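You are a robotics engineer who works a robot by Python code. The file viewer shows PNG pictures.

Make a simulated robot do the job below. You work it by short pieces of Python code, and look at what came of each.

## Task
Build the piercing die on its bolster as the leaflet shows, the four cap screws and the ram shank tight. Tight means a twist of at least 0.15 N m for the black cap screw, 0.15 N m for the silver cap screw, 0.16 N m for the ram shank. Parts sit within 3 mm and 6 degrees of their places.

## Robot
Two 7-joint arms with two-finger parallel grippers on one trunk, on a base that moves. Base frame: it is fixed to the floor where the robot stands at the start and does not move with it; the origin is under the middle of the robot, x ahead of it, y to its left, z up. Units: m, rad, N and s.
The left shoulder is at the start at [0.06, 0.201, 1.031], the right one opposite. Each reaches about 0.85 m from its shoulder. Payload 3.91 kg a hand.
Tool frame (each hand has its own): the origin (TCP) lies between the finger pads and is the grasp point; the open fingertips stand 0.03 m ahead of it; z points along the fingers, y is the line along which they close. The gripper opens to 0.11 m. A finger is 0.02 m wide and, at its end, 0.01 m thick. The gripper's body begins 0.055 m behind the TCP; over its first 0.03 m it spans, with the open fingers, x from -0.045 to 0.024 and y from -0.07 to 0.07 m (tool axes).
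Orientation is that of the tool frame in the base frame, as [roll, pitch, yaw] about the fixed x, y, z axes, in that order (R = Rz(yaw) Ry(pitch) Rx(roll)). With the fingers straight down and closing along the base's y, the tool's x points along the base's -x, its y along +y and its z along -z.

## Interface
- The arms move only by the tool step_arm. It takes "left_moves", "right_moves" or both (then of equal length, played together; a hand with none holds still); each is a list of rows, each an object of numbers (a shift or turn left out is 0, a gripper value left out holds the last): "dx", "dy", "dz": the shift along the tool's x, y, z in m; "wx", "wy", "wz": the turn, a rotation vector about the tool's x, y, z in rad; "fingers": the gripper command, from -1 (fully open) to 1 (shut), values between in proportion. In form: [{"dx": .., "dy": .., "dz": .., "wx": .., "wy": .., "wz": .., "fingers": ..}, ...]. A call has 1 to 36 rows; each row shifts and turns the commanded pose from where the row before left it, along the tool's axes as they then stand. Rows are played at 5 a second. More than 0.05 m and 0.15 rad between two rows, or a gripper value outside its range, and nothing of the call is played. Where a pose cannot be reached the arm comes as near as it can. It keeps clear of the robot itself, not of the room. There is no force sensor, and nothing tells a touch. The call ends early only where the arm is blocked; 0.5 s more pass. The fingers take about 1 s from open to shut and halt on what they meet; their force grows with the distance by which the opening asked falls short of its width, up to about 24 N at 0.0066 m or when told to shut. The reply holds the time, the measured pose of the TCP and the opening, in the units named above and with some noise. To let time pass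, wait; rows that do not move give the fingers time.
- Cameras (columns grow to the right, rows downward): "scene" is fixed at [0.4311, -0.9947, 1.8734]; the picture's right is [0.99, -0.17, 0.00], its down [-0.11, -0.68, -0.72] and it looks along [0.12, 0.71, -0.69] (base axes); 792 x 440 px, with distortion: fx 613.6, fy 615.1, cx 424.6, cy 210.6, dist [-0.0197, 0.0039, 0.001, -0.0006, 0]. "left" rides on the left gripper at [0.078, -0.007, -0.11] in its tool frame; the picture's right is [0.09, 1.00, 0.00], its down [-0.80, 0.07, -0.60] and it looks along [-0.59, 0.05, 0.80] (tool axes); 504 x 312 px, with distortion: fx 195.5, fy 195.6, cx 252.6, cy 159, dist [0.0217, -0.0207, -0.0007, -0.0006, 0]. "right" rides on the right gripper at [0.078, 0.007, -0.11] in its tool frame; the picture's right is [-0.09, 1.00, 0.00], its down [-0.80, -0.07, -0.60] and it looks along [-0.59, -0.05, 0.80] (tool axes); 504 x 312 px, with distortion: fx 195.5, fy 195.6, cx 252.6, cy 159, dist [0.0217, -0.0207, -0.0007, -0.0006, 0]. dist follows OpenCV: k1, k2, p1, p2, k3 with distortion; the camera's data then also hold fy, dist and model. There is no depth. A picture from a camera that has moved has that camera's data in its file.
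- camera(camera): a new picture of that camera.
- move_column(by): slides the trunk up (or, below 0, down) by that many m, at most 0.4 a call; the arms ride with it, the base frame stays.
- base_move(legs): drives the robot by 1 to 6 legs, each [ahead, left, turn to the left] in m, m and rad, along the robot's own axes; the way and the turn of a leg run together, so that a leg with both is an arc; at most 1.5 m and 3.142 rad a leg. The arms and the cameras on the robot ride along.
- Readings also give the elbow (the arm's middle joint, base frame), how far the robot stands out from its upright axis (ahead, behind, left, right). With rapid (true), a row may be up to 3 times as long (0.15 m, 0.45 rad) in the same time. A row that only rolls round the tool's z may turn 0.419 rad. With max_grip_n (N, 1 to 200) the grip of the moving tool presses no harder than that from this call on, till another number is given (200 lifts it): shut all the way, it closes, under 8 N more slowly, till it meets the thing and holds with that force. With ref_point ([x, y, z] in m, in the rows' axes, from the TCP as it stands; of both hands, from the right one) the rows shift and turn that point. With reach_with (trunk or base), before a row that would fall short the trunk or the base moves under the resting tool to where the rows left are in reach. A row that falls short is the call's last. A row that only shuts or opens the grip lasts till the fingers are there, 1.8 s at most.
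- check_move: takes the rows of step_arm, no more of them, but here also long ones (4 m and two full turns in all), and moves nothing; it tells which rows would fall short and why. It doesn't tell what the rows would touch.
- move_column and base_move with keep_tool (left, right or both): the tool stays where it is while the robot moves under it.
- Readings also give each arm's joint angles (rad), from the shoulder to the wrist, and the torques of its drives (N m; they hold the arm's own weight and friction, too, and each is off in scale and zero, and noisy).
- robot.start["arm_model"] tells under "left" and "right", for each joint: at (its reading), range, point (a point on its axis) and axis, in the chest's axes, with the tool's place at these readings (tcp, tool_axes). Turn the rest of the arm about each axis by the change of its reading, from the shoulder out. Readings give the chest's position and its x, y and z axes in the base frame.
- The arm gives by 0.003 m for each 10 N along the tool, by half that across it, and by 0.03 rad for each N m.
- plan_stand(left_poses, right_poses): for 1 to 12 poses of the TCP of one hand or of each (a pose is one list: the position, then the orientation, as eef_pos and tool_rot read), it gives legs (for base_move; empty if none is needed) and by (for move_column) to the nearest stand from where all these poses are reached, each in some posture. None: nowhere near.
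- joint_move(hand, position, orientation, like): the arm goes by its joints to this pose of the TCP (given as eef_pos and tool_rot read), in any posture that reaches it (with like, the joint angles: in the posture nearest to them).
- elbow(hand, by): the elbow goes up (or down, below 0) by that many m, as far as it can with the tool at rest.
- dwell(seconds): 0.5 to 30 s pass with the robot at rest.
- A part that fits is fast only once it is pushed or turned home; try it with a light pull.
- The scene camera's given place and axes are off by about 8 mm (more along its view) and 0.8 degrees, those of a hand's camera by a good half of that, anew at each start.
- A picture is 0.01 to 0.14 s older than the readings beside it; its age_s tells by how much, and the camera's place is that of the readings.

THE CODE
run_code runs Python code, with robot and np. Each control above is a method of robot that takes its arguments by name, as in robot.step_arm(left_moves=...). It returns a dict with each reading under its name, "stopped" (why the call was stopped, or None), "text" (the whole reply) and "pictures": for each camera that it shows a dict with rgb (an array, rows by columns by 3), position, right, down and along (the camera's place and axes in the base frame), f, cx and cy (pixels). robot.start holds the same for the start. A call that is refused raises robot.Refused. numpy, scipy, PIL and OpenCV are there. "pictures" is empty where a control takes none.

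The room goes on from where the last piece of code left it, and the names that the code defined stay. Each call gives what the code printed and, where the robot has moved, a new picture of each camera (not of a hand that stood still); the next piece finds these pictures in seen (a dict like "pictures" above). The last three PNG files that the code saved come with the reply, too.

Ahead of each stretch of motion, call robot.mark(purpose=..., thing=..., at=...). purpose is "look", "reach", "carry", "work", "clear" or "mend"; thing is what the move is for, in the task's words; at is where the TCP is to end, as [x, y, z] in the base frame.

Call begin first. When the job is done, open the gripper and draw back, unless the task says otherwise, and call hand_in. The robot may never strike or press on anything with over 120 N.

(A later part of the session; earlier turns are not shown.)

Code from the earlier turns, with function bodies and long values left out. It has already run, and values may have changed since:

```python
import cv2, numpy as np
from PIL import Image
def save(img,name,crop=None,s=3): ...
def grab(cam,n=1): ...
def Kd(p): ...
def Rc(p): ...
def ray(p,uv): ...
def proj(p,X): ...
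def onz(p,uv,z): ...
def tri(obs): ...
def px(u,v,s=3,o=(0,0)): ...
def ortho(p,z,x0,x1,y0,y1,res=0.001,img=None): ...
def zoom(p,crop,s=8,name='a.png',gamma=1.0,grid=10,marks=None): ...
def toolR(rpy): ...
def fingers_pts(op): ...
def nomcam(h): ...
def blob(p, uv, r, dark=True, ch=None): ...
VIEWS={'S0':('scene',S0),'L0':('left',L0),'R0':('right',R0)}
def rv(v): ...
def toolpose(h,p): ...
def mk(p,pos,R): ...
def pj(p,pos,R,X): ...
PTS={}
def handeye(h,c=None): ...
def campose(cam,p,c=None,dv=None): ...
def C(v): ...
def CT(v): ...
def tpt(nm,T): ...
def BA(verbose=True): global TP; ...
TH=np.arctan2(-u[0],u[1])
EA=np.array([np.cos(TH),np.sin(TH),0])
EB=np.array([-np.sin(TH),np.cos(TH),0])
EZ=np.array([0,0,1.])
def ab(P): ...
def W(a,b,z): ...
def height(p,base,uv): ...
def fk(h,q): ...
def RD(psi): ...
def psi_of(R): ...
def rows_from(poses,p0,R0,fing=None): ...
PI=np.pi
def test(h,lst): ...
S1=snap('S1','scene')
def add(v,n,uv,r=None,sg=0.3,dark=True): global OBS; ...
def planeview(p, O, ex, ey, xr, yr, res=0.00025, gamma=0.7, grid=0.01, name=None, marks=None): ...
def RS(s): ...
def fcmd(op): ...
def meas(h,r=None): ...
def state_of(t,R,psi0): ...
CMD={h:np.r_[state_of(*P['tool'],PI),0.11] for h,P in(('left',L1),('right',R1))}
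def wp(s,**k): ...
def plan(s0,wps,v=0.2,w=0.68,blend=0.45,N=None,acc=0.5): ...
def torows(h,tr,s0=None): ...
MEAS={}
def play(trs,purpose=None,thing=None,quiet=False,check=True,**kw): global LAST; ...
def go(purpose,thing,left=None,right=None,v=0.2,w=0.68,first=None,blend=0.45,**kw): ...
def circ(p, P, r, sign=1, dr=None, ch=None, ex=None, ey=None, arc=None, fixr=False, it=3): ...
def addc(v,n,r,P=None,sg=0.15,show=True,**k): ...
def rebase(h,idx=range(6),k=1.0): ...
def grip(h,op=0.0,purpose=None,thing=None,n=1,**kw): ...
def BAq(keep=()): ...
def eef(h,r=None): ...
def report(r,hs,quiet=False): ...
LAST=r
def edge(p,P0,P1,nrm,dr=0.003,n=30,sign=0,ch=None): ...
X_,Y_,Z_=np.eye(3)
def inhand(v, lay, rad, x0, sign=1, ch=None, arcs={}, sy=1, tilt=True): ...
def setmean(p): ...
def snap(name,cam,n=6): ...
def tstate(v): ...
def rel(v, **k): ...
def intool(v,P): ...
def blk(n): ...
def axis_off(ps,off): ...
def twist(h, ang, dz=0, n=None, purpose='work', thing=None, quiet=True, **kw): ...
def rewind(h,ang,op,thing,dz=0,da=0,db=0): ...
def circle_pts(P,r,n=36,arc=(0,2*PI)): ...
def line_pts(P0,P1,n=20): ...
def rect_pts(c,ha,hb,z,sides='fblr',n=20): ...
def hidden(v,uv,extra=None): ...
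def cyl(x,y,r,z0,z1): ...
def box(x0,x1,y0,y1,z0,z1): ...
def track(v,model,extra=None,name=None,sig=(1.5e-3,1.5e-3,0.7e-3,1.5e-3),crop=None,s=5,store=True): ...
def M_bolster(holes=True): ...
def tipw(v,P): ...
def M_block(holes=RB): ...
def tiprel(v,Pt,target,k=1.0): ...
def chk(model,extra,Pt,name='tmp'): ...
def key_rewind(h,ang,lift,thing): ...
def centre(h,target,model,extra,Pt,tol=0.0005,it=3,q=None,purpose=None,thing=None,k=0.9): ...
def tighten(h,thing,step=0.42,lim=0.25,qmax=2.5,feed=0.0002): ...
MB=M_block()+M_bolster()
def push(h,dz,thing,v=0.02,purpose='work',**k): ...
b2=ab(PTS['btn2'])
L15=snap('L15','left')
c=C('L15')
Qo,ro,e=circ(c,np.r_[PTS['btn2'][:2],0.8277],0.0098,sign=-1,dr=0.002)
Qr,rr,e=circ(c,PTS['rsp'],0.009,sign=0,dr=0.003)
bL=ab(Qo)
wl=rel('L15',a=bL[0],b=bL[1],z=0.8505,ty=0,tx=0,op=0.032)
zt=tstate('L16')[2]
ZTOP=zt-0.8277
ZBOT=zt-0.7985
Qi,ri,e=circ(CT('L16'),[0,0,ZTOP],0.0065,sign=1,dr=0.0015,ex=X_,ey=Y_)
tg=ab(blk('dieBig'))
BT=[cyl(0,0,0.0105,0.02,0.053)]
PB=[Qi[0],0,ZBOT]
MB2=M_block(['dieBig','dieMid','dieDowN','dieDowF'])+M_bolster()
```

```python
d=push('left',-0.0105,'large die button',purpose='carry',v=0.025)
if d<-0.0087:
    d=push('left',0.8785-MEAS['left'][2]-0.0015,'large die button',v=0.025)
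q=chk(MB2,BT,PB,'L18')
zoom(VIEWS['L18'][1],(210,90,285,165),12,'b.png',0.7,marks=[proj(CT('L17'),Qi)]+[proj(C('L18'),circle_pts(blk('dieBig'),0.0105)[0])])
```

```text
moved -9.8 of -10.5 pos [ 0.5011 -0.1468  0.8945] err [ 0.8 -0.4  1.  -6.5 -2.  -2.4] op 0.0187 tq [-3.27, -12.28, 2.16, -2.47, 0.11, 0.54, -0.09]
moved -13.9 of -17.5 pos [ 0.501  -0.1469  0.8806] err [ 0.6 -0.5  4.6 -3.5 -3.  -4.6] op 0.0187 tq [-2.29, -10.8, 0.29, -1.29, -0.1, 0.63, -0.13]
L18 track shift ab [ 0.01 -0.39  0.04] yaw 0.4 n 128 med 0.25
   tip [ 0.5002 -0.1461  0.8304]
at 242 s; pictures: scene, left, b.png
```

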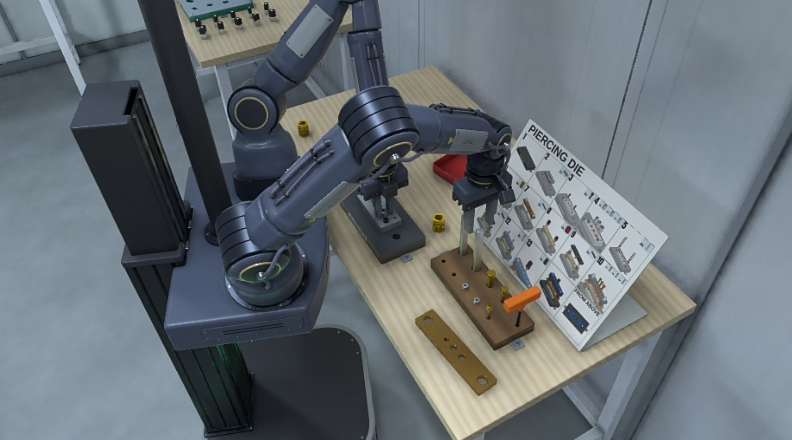

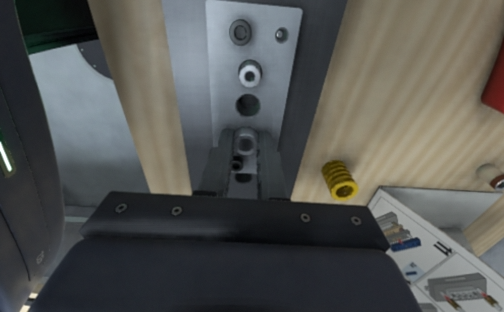

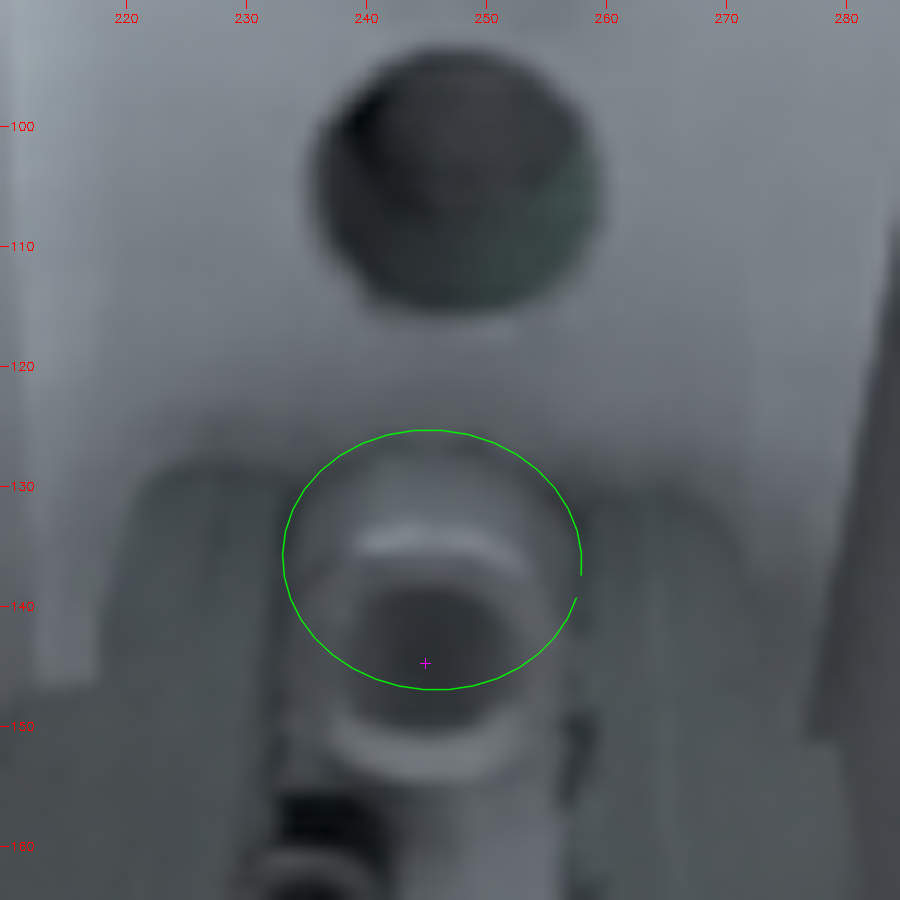

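```python
zoom(VIEWS['L17'][1],(350,140,504,312),7,'a.png',0.8)
zoom(VIEWS['L11'][1],(340,160,504,312),7,'b.png',0.8)
zoom(VIEWS['R27'][1],(140,0,260,200),5,'c.png',0.8)
```

```text
at 242 s; pictures: a.png, b.png, c.png
```

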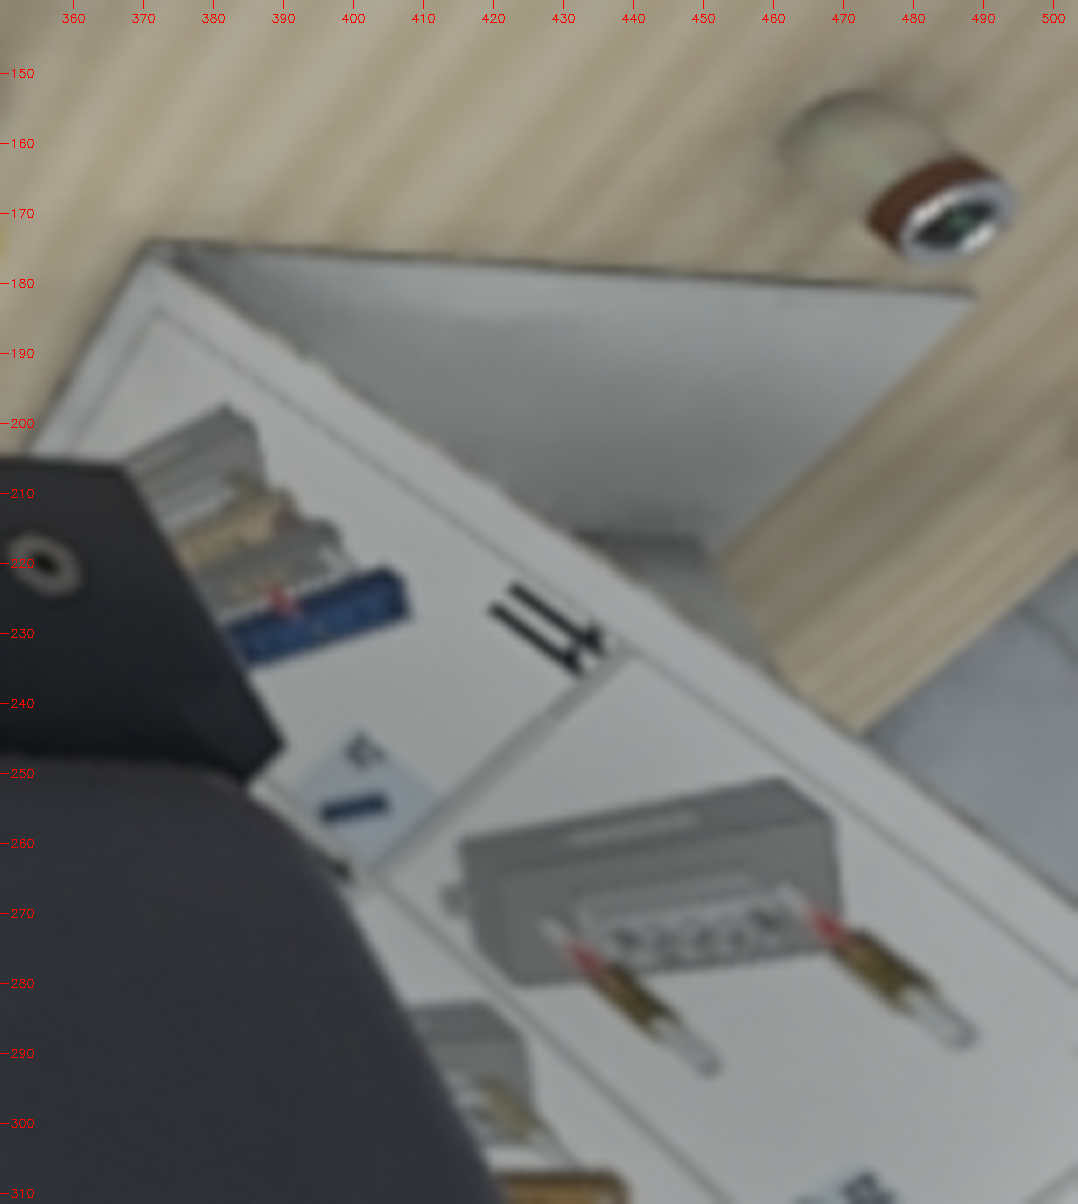

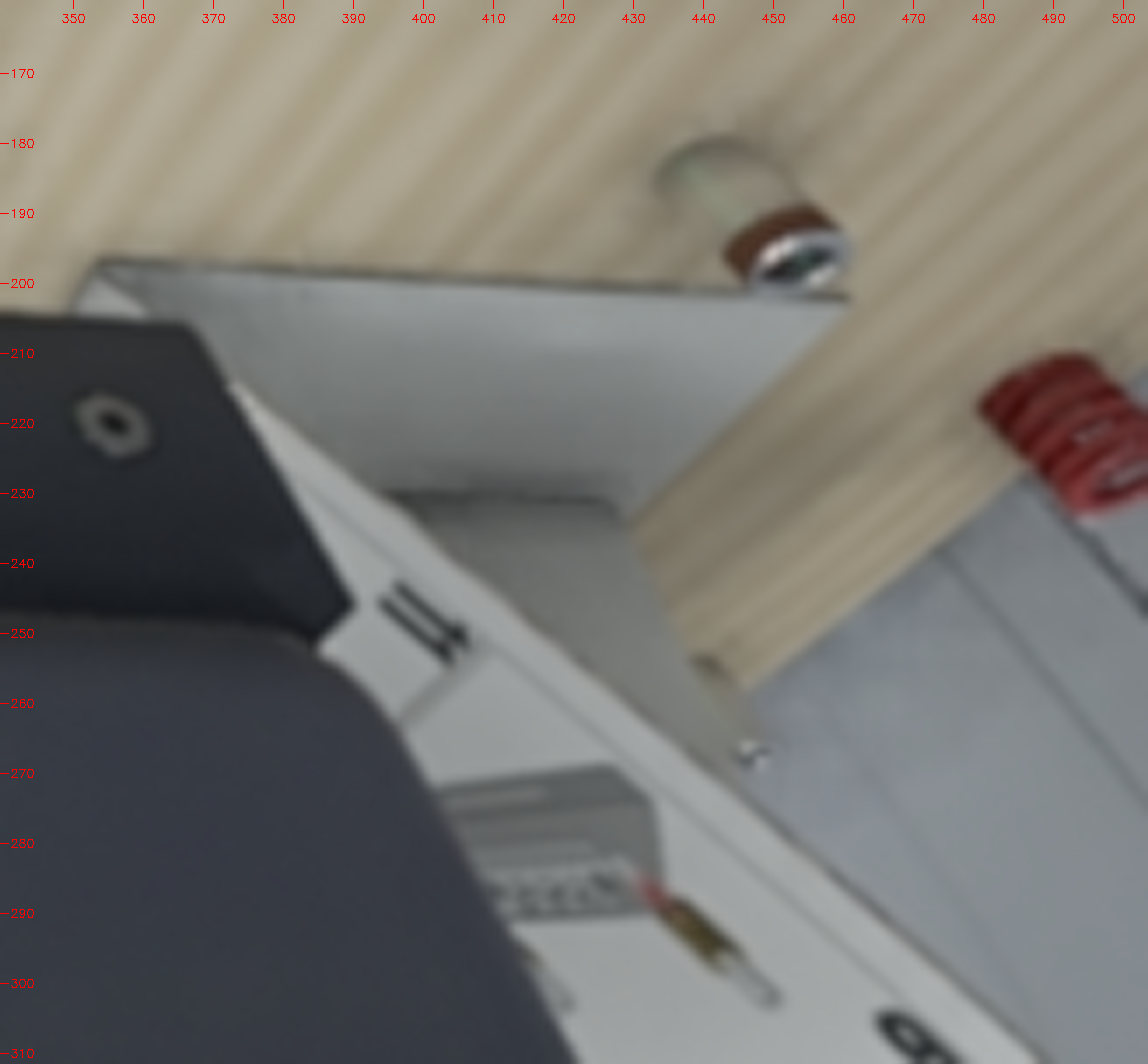

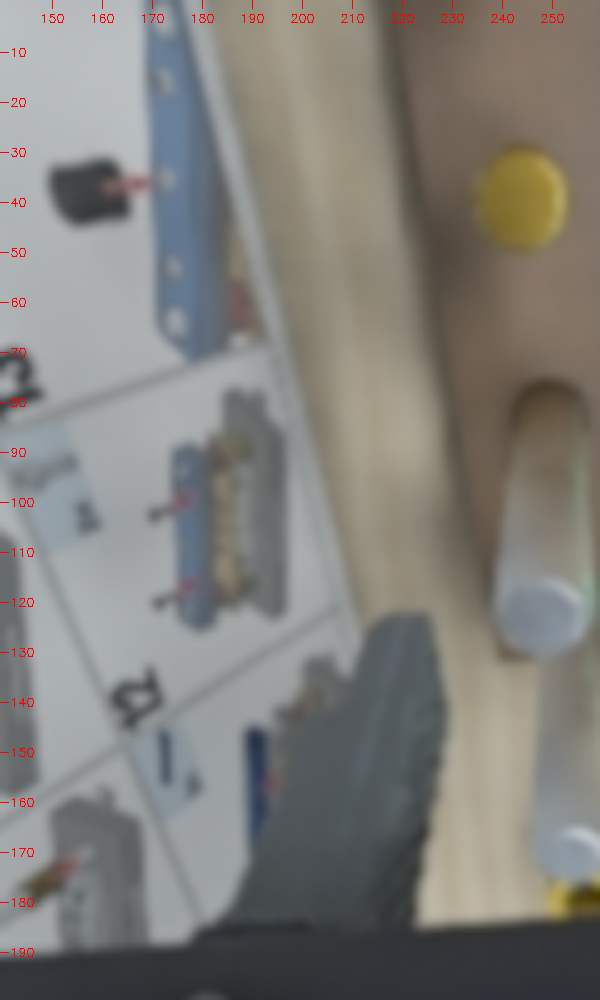

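```python
c=C('L11')
print('far base',ab(onz(c,(441,256),0.7985)),'far top',ab(onz(c,(446.8,267.5),0.8277)))
print('btn3 top',ab(onz(c,(453.5,196.7),0.8277)),ab(onz(C('L17'),(486,171),0.8277)))
print('rsp2 base',ab(onz(c,(487.5,216),0.7985)),ab(onz(C('L4'),px(1477,647),0.8275)))
print('leaflet base corners',ab(onz(C('L17'),(370.5,174),0.80)),ab(onz(C('L17'),(489,181.5),0.80)),'strut',ab(onz(C('L17'),(449.5,216.5),0.80)))
ims=[zoom(VIEWS[v][1],cr,10,None,0.8) for v,cr in(('L4',(410,215,470,275)),('L11',(415,235,475,295)))]
Image.fromarray(np.hstack(ims)).save('a.png')
zoom(VIEWS['R17'][1],(0,0,200,312),4,'b.png',0.8,20)
zoom(VIEWS['S7'][1],(560,180,720,360),6,'c.png',0.8,20,marks=[proj(C('S7'),onz(c,(446.8,267.5),0.8277))])
```

```text
far base [ 0.9668 -0.4158  0.7985] far top [ 0.954  -0.41    0.8277]
btn3 top [ 0.8081 -0.1954  0.8277] [ 0.8081 -0.1957  0.8277]
rsp2 base [ 0.9629 -0.2705  0.7985] [ 0.9605 -0.2651  0.8275]
leaflet base corners [ 0.6848 -0.2349  0.8   ] [ 0.8756 -0.2348  0.8   ] strut [ 0.8686 -0.3195  0.8   ]
at 242 s; pictures: a.png, b.png, c.png
```

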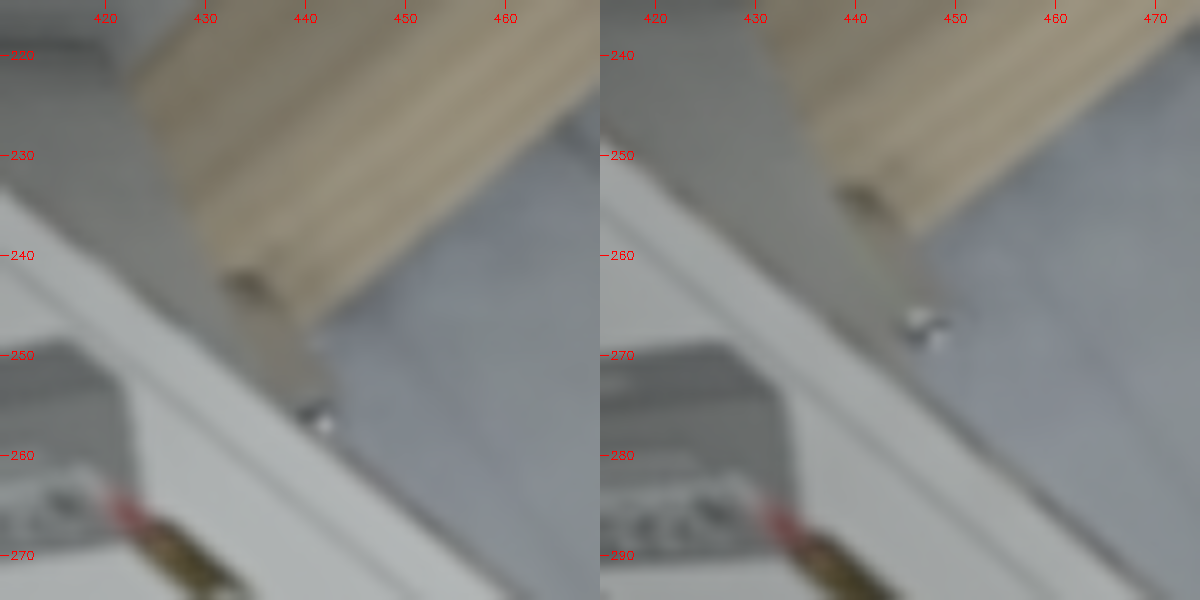

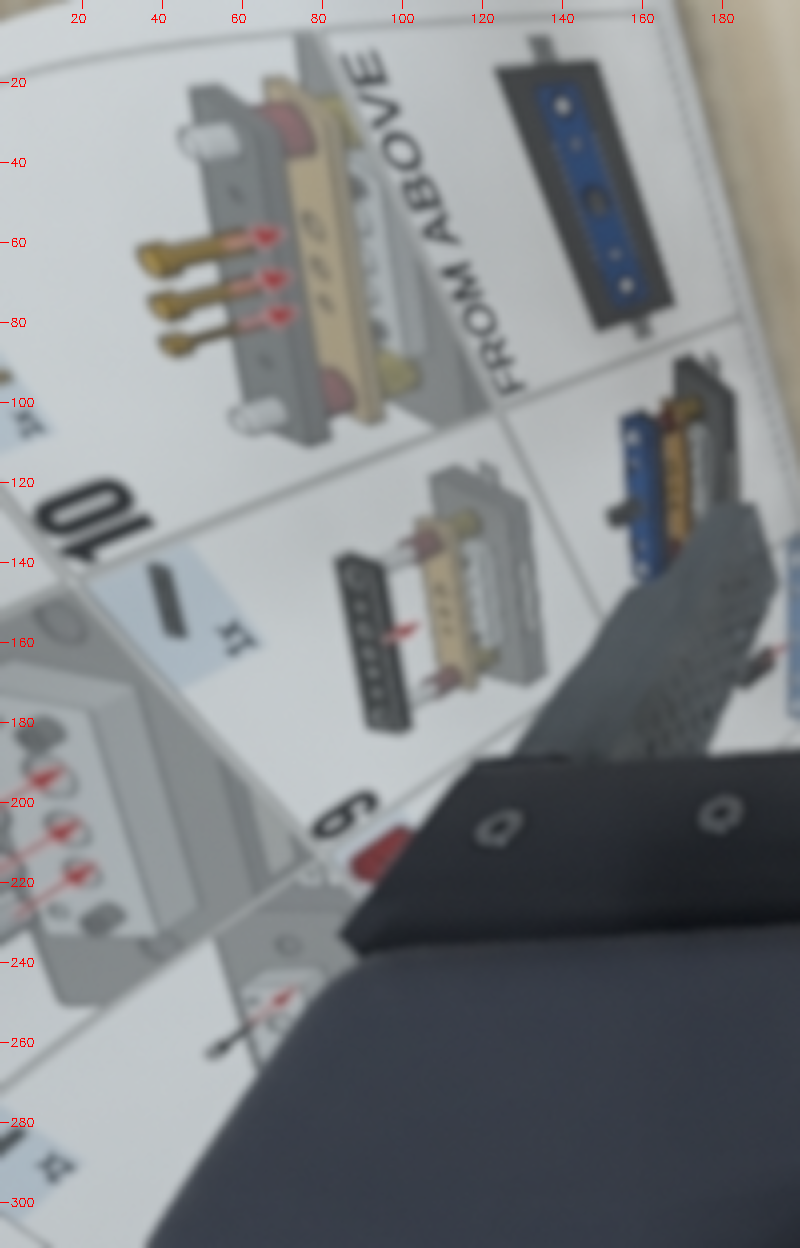

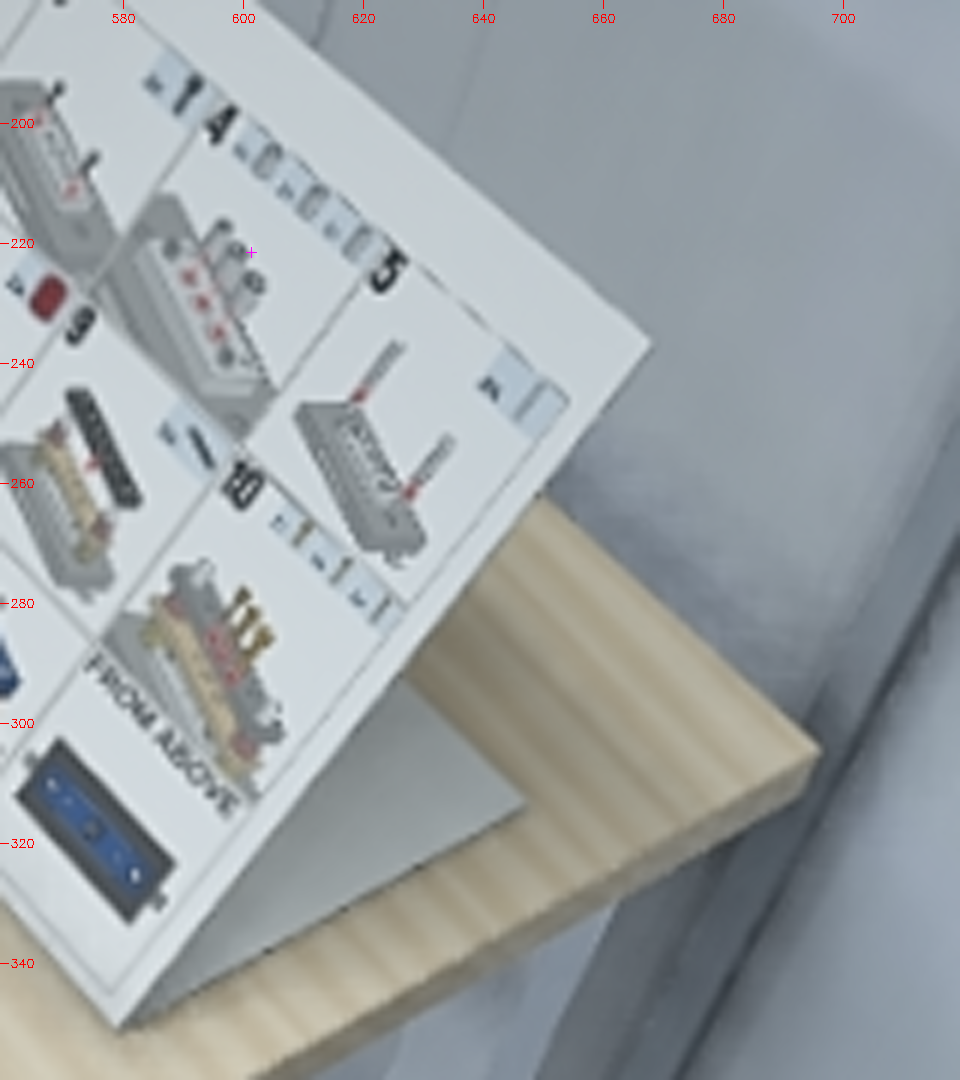

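```python
def vplane(c,uvs):
    v=np.array([ab(ray(c,u)) for u in uvs]); az=np.arctan2(v[:,1],v[:,0]); return ab(c['position'])[:2],az
def inter(A,B):
    (p,a),(q,b)=A,B; a=np.mean(a);b=np.mean(b); M=np.array([[np.cos(a),-np.cos(b)],[np.sin(a),-np.sin(b)]]); t=np.linalg.solve(M,q-p); return p+t[0]*np.array([np.cos(a),np.sin(a)])
S=C('S0')
A1=vplane(S,[px(1302,0,2),px(1207,358,2)]); print(A1)
B1=vplane(C('L11'),[(488,229),(503,246)]); print(B1)
B2=vplane(C('L1'),[px(165,682),px(0,895)]); print(B2)
print('seam',inter(A1,B1),inter(A1,B2),inter(B1,B2))
# leaflet top corners, on its side planes
def onb(c,uv,b): v=ray(c,uv); t=(b-c['position']@EB)/(v@EB); return ab(c['position']+t*v)
print('leaflet top',onb(S,px(350,44,5,(460,110)),-0.235),onb(S,px(1042,635,5,(460,110)),-0.655))
print('other table corner',ab(onz(C('R1'),px(58,82),0.7985)))
# trunk outline in robot axes
def ony(c,uv,y): v=ray(c,uv); t=(y-c['position'][1])/v[1]; return c['position']+t*v
S=C('S1'); O=np.array([0.208,-0.0575,0])
for nm,uv in[('col front top',(478,690)),('col front bottom',(505,850)),('col rear bottom',(410,862)),('plat near-front top',(625,625)),('plat near-front bottom',(622,660)),('plat near-rear top',(330,657)),('plat near-rear bottom',(352,697)),('plat front',(660,500))]:
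    print(nm,[(ony(S,px(*uv,2),O[1]+y)-O).round(3) for y in((-0.08,-0.11) if 'col' in nm else (-0.23,-0.25) if 'near' in nm else (0,-0.05))])
zoom(VIEWS['S1'][1],(60,60,400,440),3,'a.png',0.6,20)
planeview(C('L17'),W(0.8081,-0.1956,0.8277),-EB,-EA,(-0.03,0.03),(-0.03,0.03),0.0001,name='b.png')
```

```text
(array([ 0.0568, -1.0943]), array([0.6748, 0.6717]))
(array([ 0.4997, -0.0046]), array([-0.5486, -0.5496]))
(array([0.6256, 0.1252]), array([-1.1264, -1.1249]))
seam [ 1.0223 -0.3243] [ 0.8903 -0.4296] [ 0.7649 -0.1669]
leaflet top [ 0.8328 -0.235   1.0631] [ 0.8311 -0.655   1.0651]
other table corner [ 0.2404 -0.7207  0.7985]
col front top [array([-0.059, -0.08 ,  0.645]), array([-0.049, -0.11 ,  0.687])]
col front bottom [array([-0.098, -0.08 ,  0.262]), array([-0.087, -0.11 ,  0.318])]
col rear bottom [array([-0.225, -0.08 ,  0.269]), array([-0.21 , -0.11 ,  0.325])]
plat near-front top [array([ 0.139, -0.23 ,  0.927]), array([ 0.142, -0.25 ,  0.954])]
plat near-front bottom [array([ 0.13 , -0.23 ,  0.873]), array([ 0.132, -0.25 ,  0.901])]
plat near-rear top [array([-0.127, -0.23 ,  0.938]), array([-0.117, -0.25 ,  0.964])]
plat near-rear bottom [array([-0.125, -0.23 ,  0.873]), array([-0.115, -0.25 ,  0.901])]
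plat front [array([0.179, 0.   , 0.845]), array([ 0.181, -0.05 ,  0.899])]
at 242 s; pictures: a.png, b.png
```

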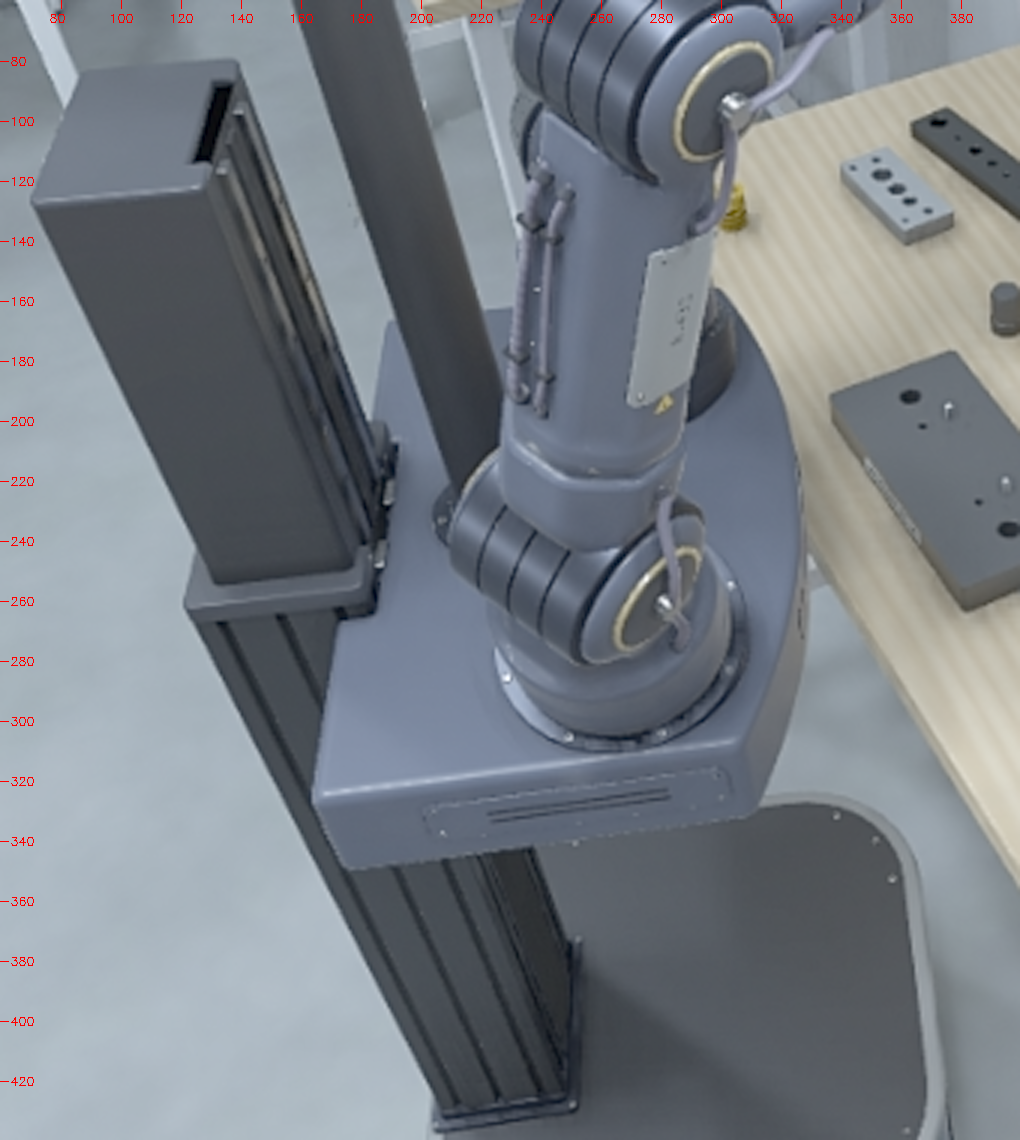

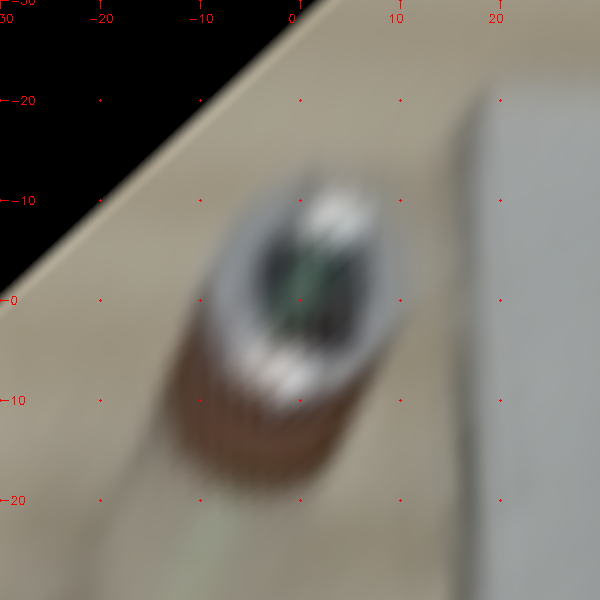

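```python
r=play({'left':np.array([wp(CMD['left'],dz=0.003,op=0.034)]*2)},'clear','large die button',check=False,quiet=True)
y1=ab(PTS['ysp1']); print(y1)
r=go('reach','middle die button',left=[dict(z=0.95),dict(a=0.55,b=0.06,z=0.96),dict(a=0.53,b=0.22,z=0.95,op=0.05),dict(a=y1[0],b=y1[1],z=0.94,psi=0.5*PI+0.5)],
     right=[dict(z=1.06,dpsi=-0.3),dict(a=0.615,b=-0.515,z=1.14,psi=PI-0.353,op=0.035)],first='right')
print(r['right_elbow'],r['left_elbow'],r['trunk travel left (down, up)'])
S8=snap('S8','scene'); zoom(S8,(330,160,440,270),9,'a.png',0.8,marks=[proj(C('S8'),blk(n)+EZ*0.0093) for n in('dieSm','dieBig')])
```

```text
[0.4713 0.302  0.8386]
right at [ 0.6131 -0.5154  1.1409  2.7925] err [-1.9 -0.4  0.9  3.9  0.7 -0.1] cam-eef [-1.1 -1.2 -0.3 -0.7  1.   0.1] op 0.036 
    q [-0.24, 0.57, -0.18, 1.2, -0.26, 1.42, 0.13] tq [-3.61, -19.33, 0.68, -5.44, -0.13, -0.06, 0.03]
left at [0.4702 0.3049 0.9389 2.0703] err [-1.1  2.9 -1.1 -0.5 -5.  -2.4] cam-eef [-0.1 -1.8  1.5  0.2  2.7 -0.7] op 0.0497 
    q [1.23, 0.12, -0.11, 2.14, -0.12, 0.54, -1.96] tq [-0.88, -12.87, 0.62, -4.93, -0.05, -0.03, 0.0]
[0.444, -0.317, 1.3926] [0.2796, 0.2973, 1.4135] [-0.555, 0.035]
at 247 s; pictures: scene, right, left, a.png
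```

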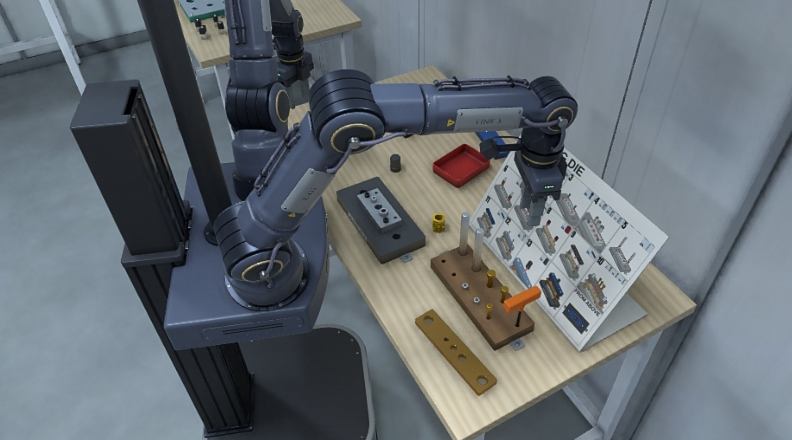

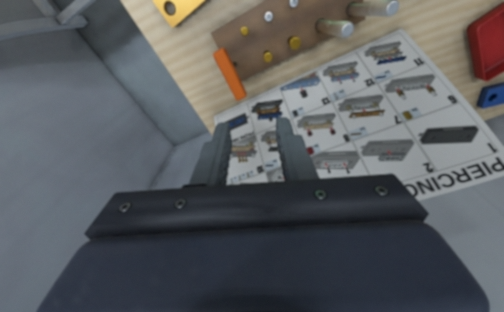

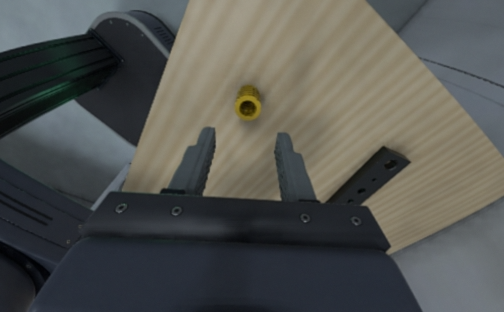

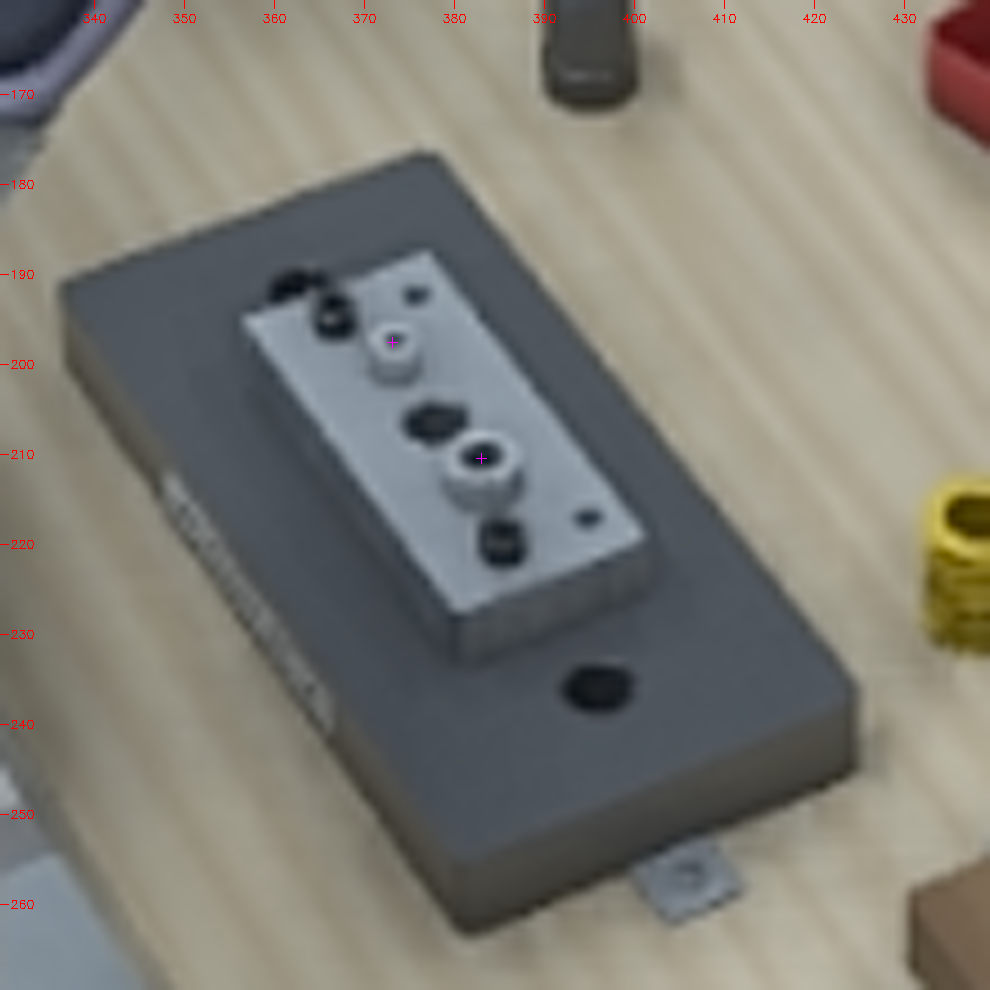

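```python
L19=snap('L19','left'); R28=snap('R28','right')
def rebase_all(r):
    global LAST; LAST=r
    for h in('left','right'):
        CMD[h][:6]=state_of(*eef(h,r),CMD[h][3]); MEAS[h]=CMD[h][:6].copy()
    x=r['robot x, y, heading']; print('base',ab(np.array([x[0],x[1],0])),x[2]-TH,r['stopped'],CMD)
robot.mark(purpose='reach',thing='middle die button',at=W(0.895,-0.41,1.174).round(4).tolist())
r=robot.move_column(by=0.033)
r=robot.base_move(legs=[[0.176,-0.042,0.353]]); print(r['text']); rebase_all(r)
R29=snap('R29','right',10); zoom(R29,(120,0,400,200),5,'a.png',0.8,20)
```

```text
time_s: 250.3
left_eef_pos: [0.3292, 0.4497, 0.9723]
left_tool_rot: [3.141, 0.004, 2.779]
left_opening: 0.0497
left_joint angles: [1.286, 0.12, -0.042, 2.145, -0.141, 0.541, -1.943]
left_joint torques: [-0.38, -12.38, 0.51, -5.4, -0.01, 0.06, -0.13]
left_elbow: [0.3286, 0.2873, 1.444]
right_eef_pos: [0.9714, -0.0791, 1.1713]
right_tool_rot: [-3.14, 0.0, -2.782]
right_opening: 0.036
right_joint angles: [-0.239, 0.572, -0.18, 1.197, -0.255, 1.415, 0.129]
right_joint torques: [-3.57, -19.58, 0.59, -5.35, -0.09, -0.02, 0.06]
right_elbow: [0.6978, -0.2282, 1.4255]
trunk travel left (down, up): [-0.588, 0.002]
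robot x, y, heading: [0.3841, -0.0666, 0.359]
stands out: [0.591, 0.287, 0.573, 0.318]
chest position: [0.3862, -0.0645, 1.1453]
chest axes: [[0.9362, 0.3515, -0.0017], [-0.3515, 0.9362, -0.0006], [0.0014, 0.0012, 1.0]]
base [ 0.338  -0.1942  0.    ] 0.009314508146816725 None {'left': array([ 0.4633,  0.3097,  0.9723,  2.4293, -0.004 , -0.0006,  0.05  ]), 'right': array([ 0.8855, -0.4071,  1.1713,  3.1515, -0.    ,  0.0016,  0.035 ])}
at 250 s; pictures: scene, right, left, a.png
```

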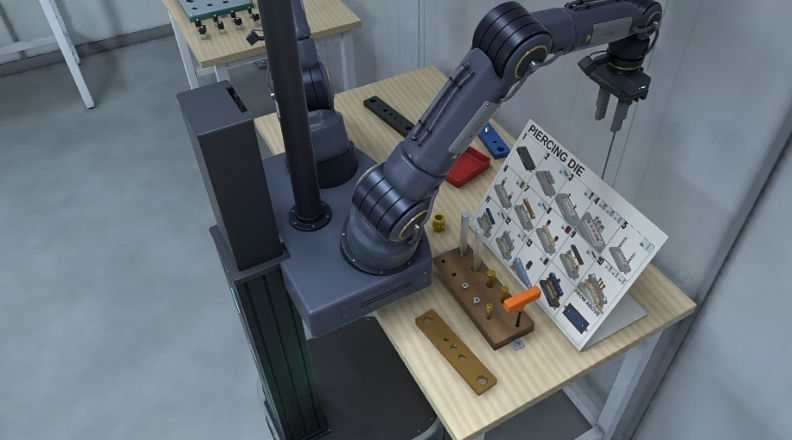

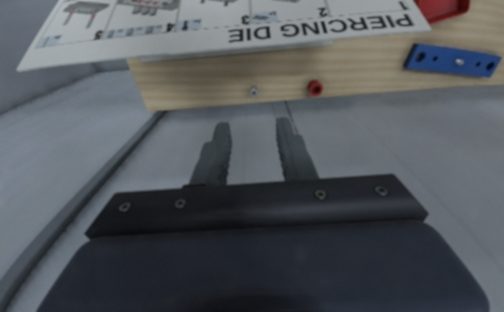

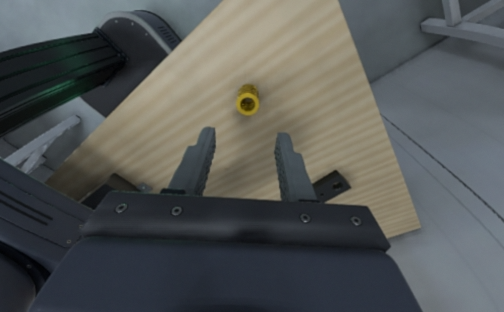

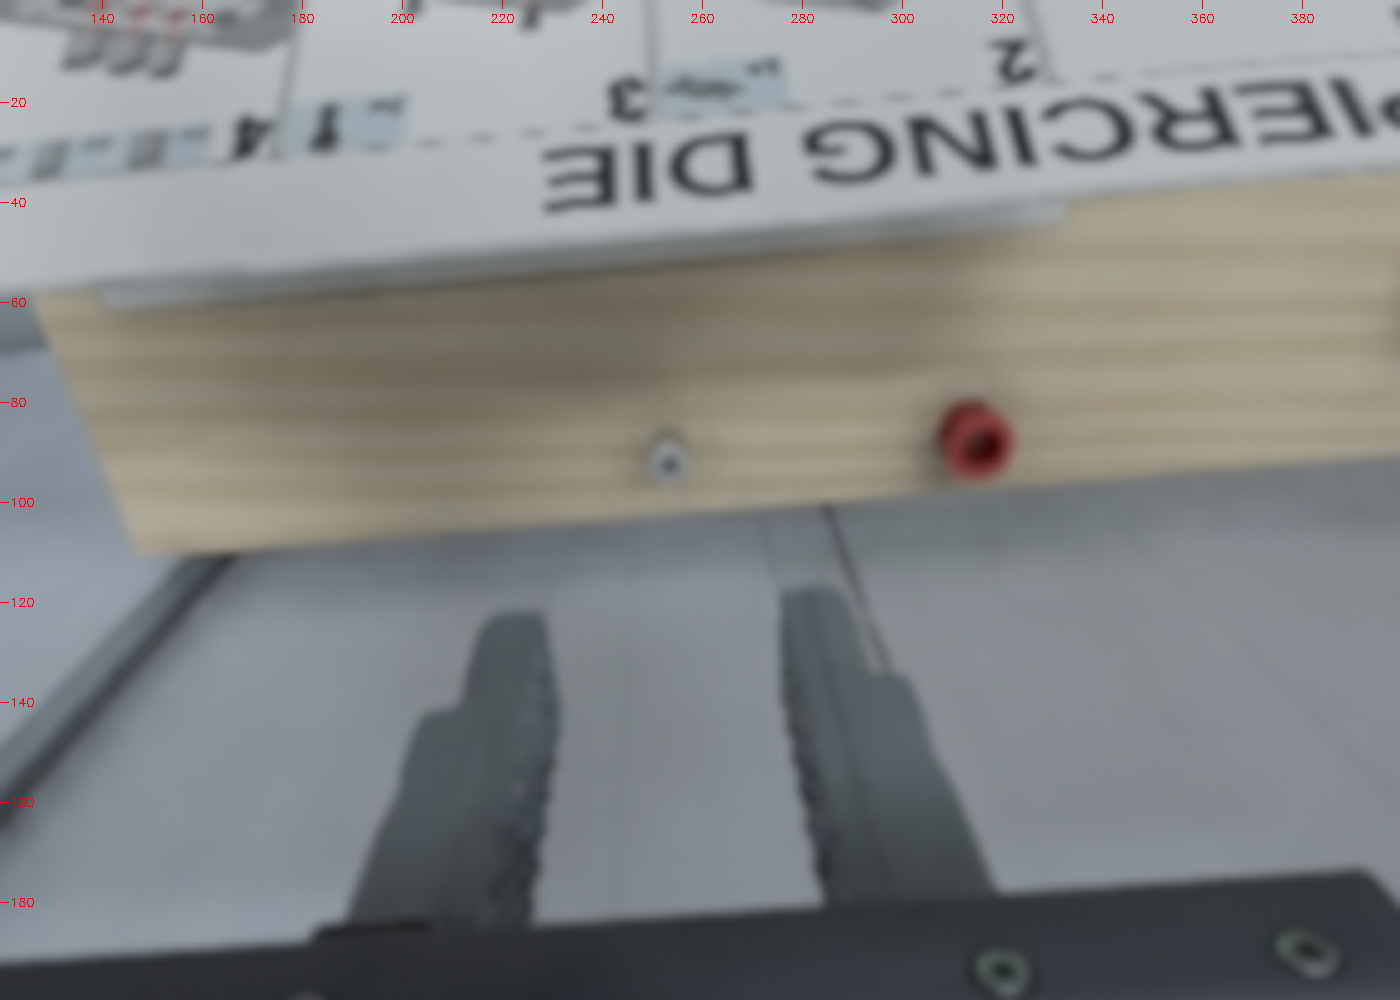

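```python
c=C('R29'); L20=snap('L20','left')
ub=blob(R29,(253.5,92.5),3.2); BM=onz(c,ub,0.8277); print('btn',ab(BM),ub)
print('dia',circ(c,BM,0.008,sign=-1,dr=0.004,ch=[-.5,0,1.5])[1]*2)
print('rsp2',ab(onz(c,(316,88.5),0.8275)))
print('table corner',ab(onz(c,(147,110),0.7985)),ab(onz(c,(400,90.5),0.7985)))
print('base sheet',ab(onz(c,(141,61.8),0.80)),ab(onz(c,(333,43),0.80)))
print('top edge',ab(onz(c,(18,70),1.064)),ab(onz(c,(431,29),1.064)),ab(onz(c,(130,57.5),1.064)))
print('blue',ab(onz(c,blob(R29,(421,56),5),0.817)),ab(PTS['bluR']))
B3=vplane(c,[(285,101),(297,133)]); print(B3,'seam',inter(A1,B3),inter(B1,B3),inter(A1,B1))
for v in('L19','L20'): print(v,ab(circ(C(v),PTS['ysp1'],0.009,ch=[1,1,-1.5])[0]))
print(LAST['right_elbow'],ab(np.array(LAST['right_elbow'])))
zoom(S1 if 0 else snap('S9','scene'),(470,0,700,200),6,'a.png',0.7,20)
```

```text
btn [ 0.9553 -0.4104  0.8277] [253.4788  92.6228]
dia 0.018368652345858164
rsp2 [ 0.9577 -0.2674  0.8275]
table corner [ 0.9877 -0.6884  0.7985] [ 0.9887 -0.0533  0.7985]
base sheet [ 0.8766 -0.6559  0.8   ] [ 0.8736 -0.234   0.8   ]
top edge [ 0.8349 -0.6522  1.064 ] [ 0.8337 -0.2349  1.064 ] [ 0.8356 -0.5267  1.064 ]
blue [ 0.9107 -0.0477  0.817 ] [ 0.9106 -0.0481  0.8168]
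(array([ 0.8102, -0.4024]), array([0.3635, 0.3617])) seam [ 1.028  -0.3197] [ 1.0198 -0.3228] [ 1.0223 -0.3243]
L19 [0.4709 0.3022 0.8386]
L20 [0.471  0.3021 0.8386]
[0.6978, -0.2282, 1.4255] [ 0.5774 -0.4535  1.4255]
at 250 s; pictures: a.png
```

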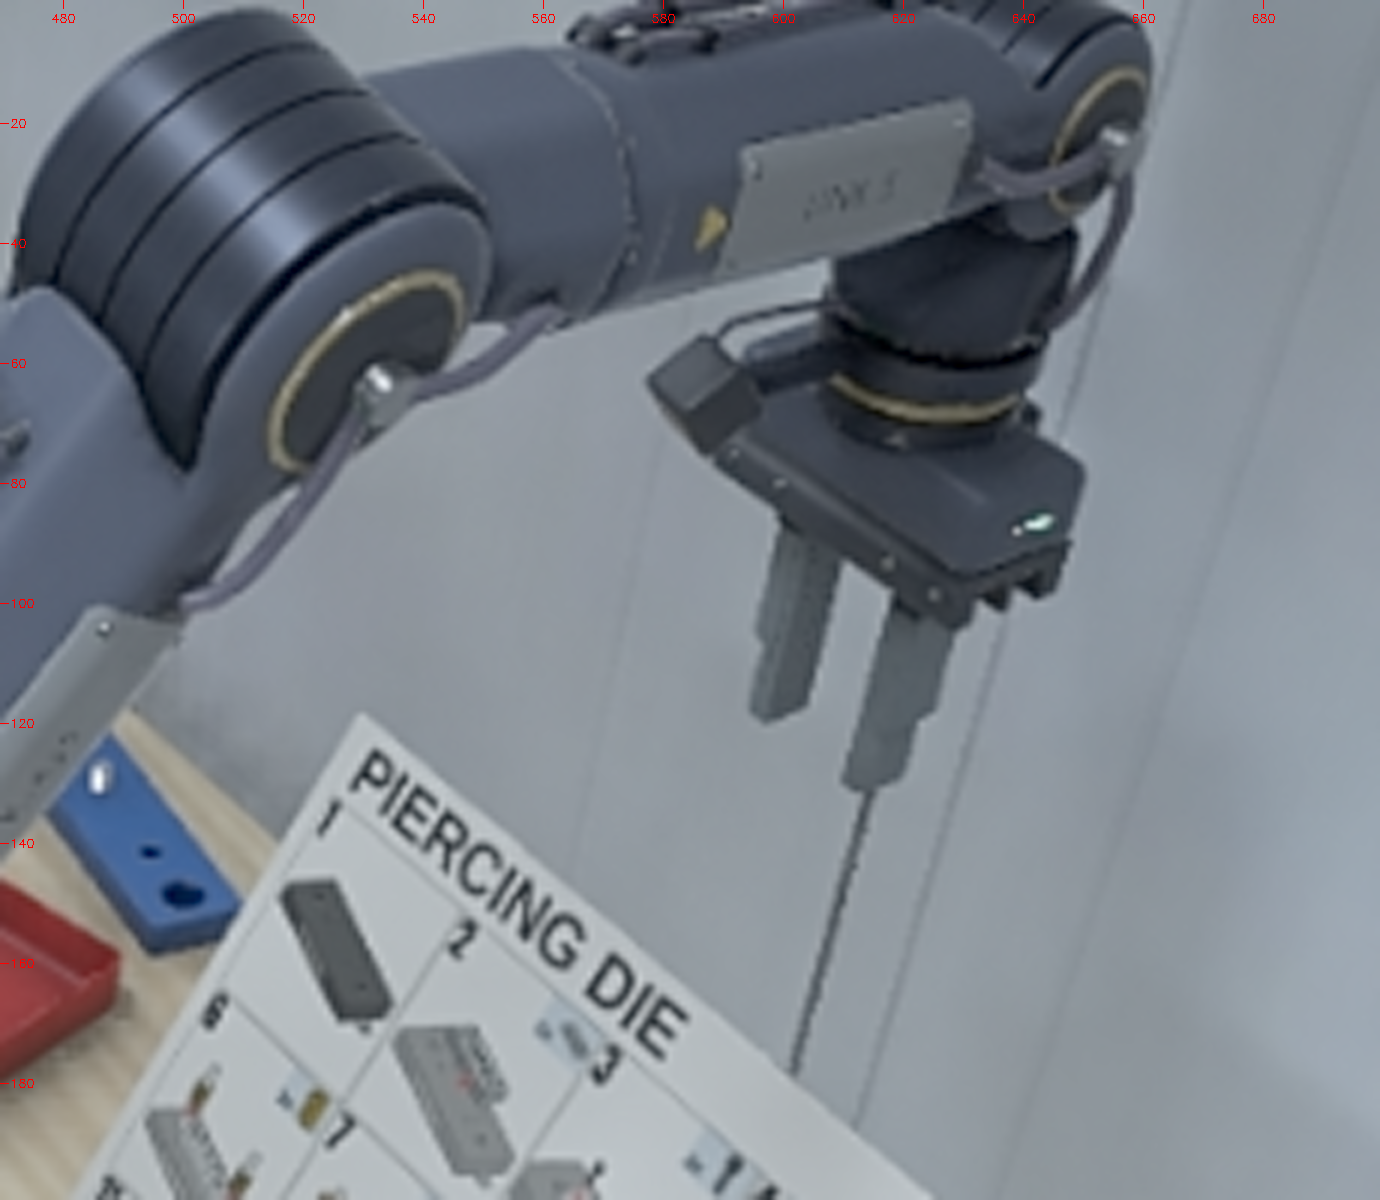

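```python
print('strut edge',[onb(C('L11'),u,-0.32) for u in((428,232),(436,251),(445,271))])
def forearm_gap(h):
    e=ab(np.array(LAST[h+'_elbow'])); t,R=eef(h); w=ab(t-0.205*R[:,2])
    P=w+np.linspace(0,1,60)[:,None]*(e-w); Q=np.c_[np.full(60,0.835),np.clip(P[:,1],-0.655,-0.235),np.full(60,1.064)]
    print('elbow',e,'wrist',w,'axis to leaflet edge %.3f'%np.linalg.norm(P-Q,axis=1).min())
r=go('reach','middle die button',right=[dict(a=0.9565,b=-0.4104,z=1.12,psi=PI,ty=0,tx=0),dict(z=0.995)],v=0.12)
forearm_gap('right')
R30=snap('R30','right'); c=C('R30')
u=blob(R30,proj(c,BM),4.5); print(ab(onz(c,u,0.8277)),ab(tri([(c,u),(C('R29'),ub)])[0]))
save(R30['rgb'],'a.png')
```

```text
strut edge [array([ 0.8683, -0.32  ,  0.8021]), array([ 0.8553, -0.32  ,  0.8412]), array([ 0.8452, -0.32  ,  0.8765])]
right at [ 0.9558 -0.4119  0.9952  3.1445] err [-0.7 -1.5  0.2  2.9  2.   0.6] cam-eef [ 0.9 -0.6  0.6 -3.6  3.3  0.1] op 0.036 
    q [-0.09, 0.96, -0.18, 1.07, -0.23, 1.13, 0.09] tq [-4.57, -26.12, 0.22, -4.73, -0.13, -0.12, 0.04]
elbow [ 0.6735 -0.4382  1.3382] wrist [ 0.9562 -0.4118  1.2002] axis to leaflet edge 0.176
[ 0.9553 -0.4103  0.8277] [ 0.9552 -0.4104  0.828 ]
at 253 s; pictures: scene, right, a.png
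```

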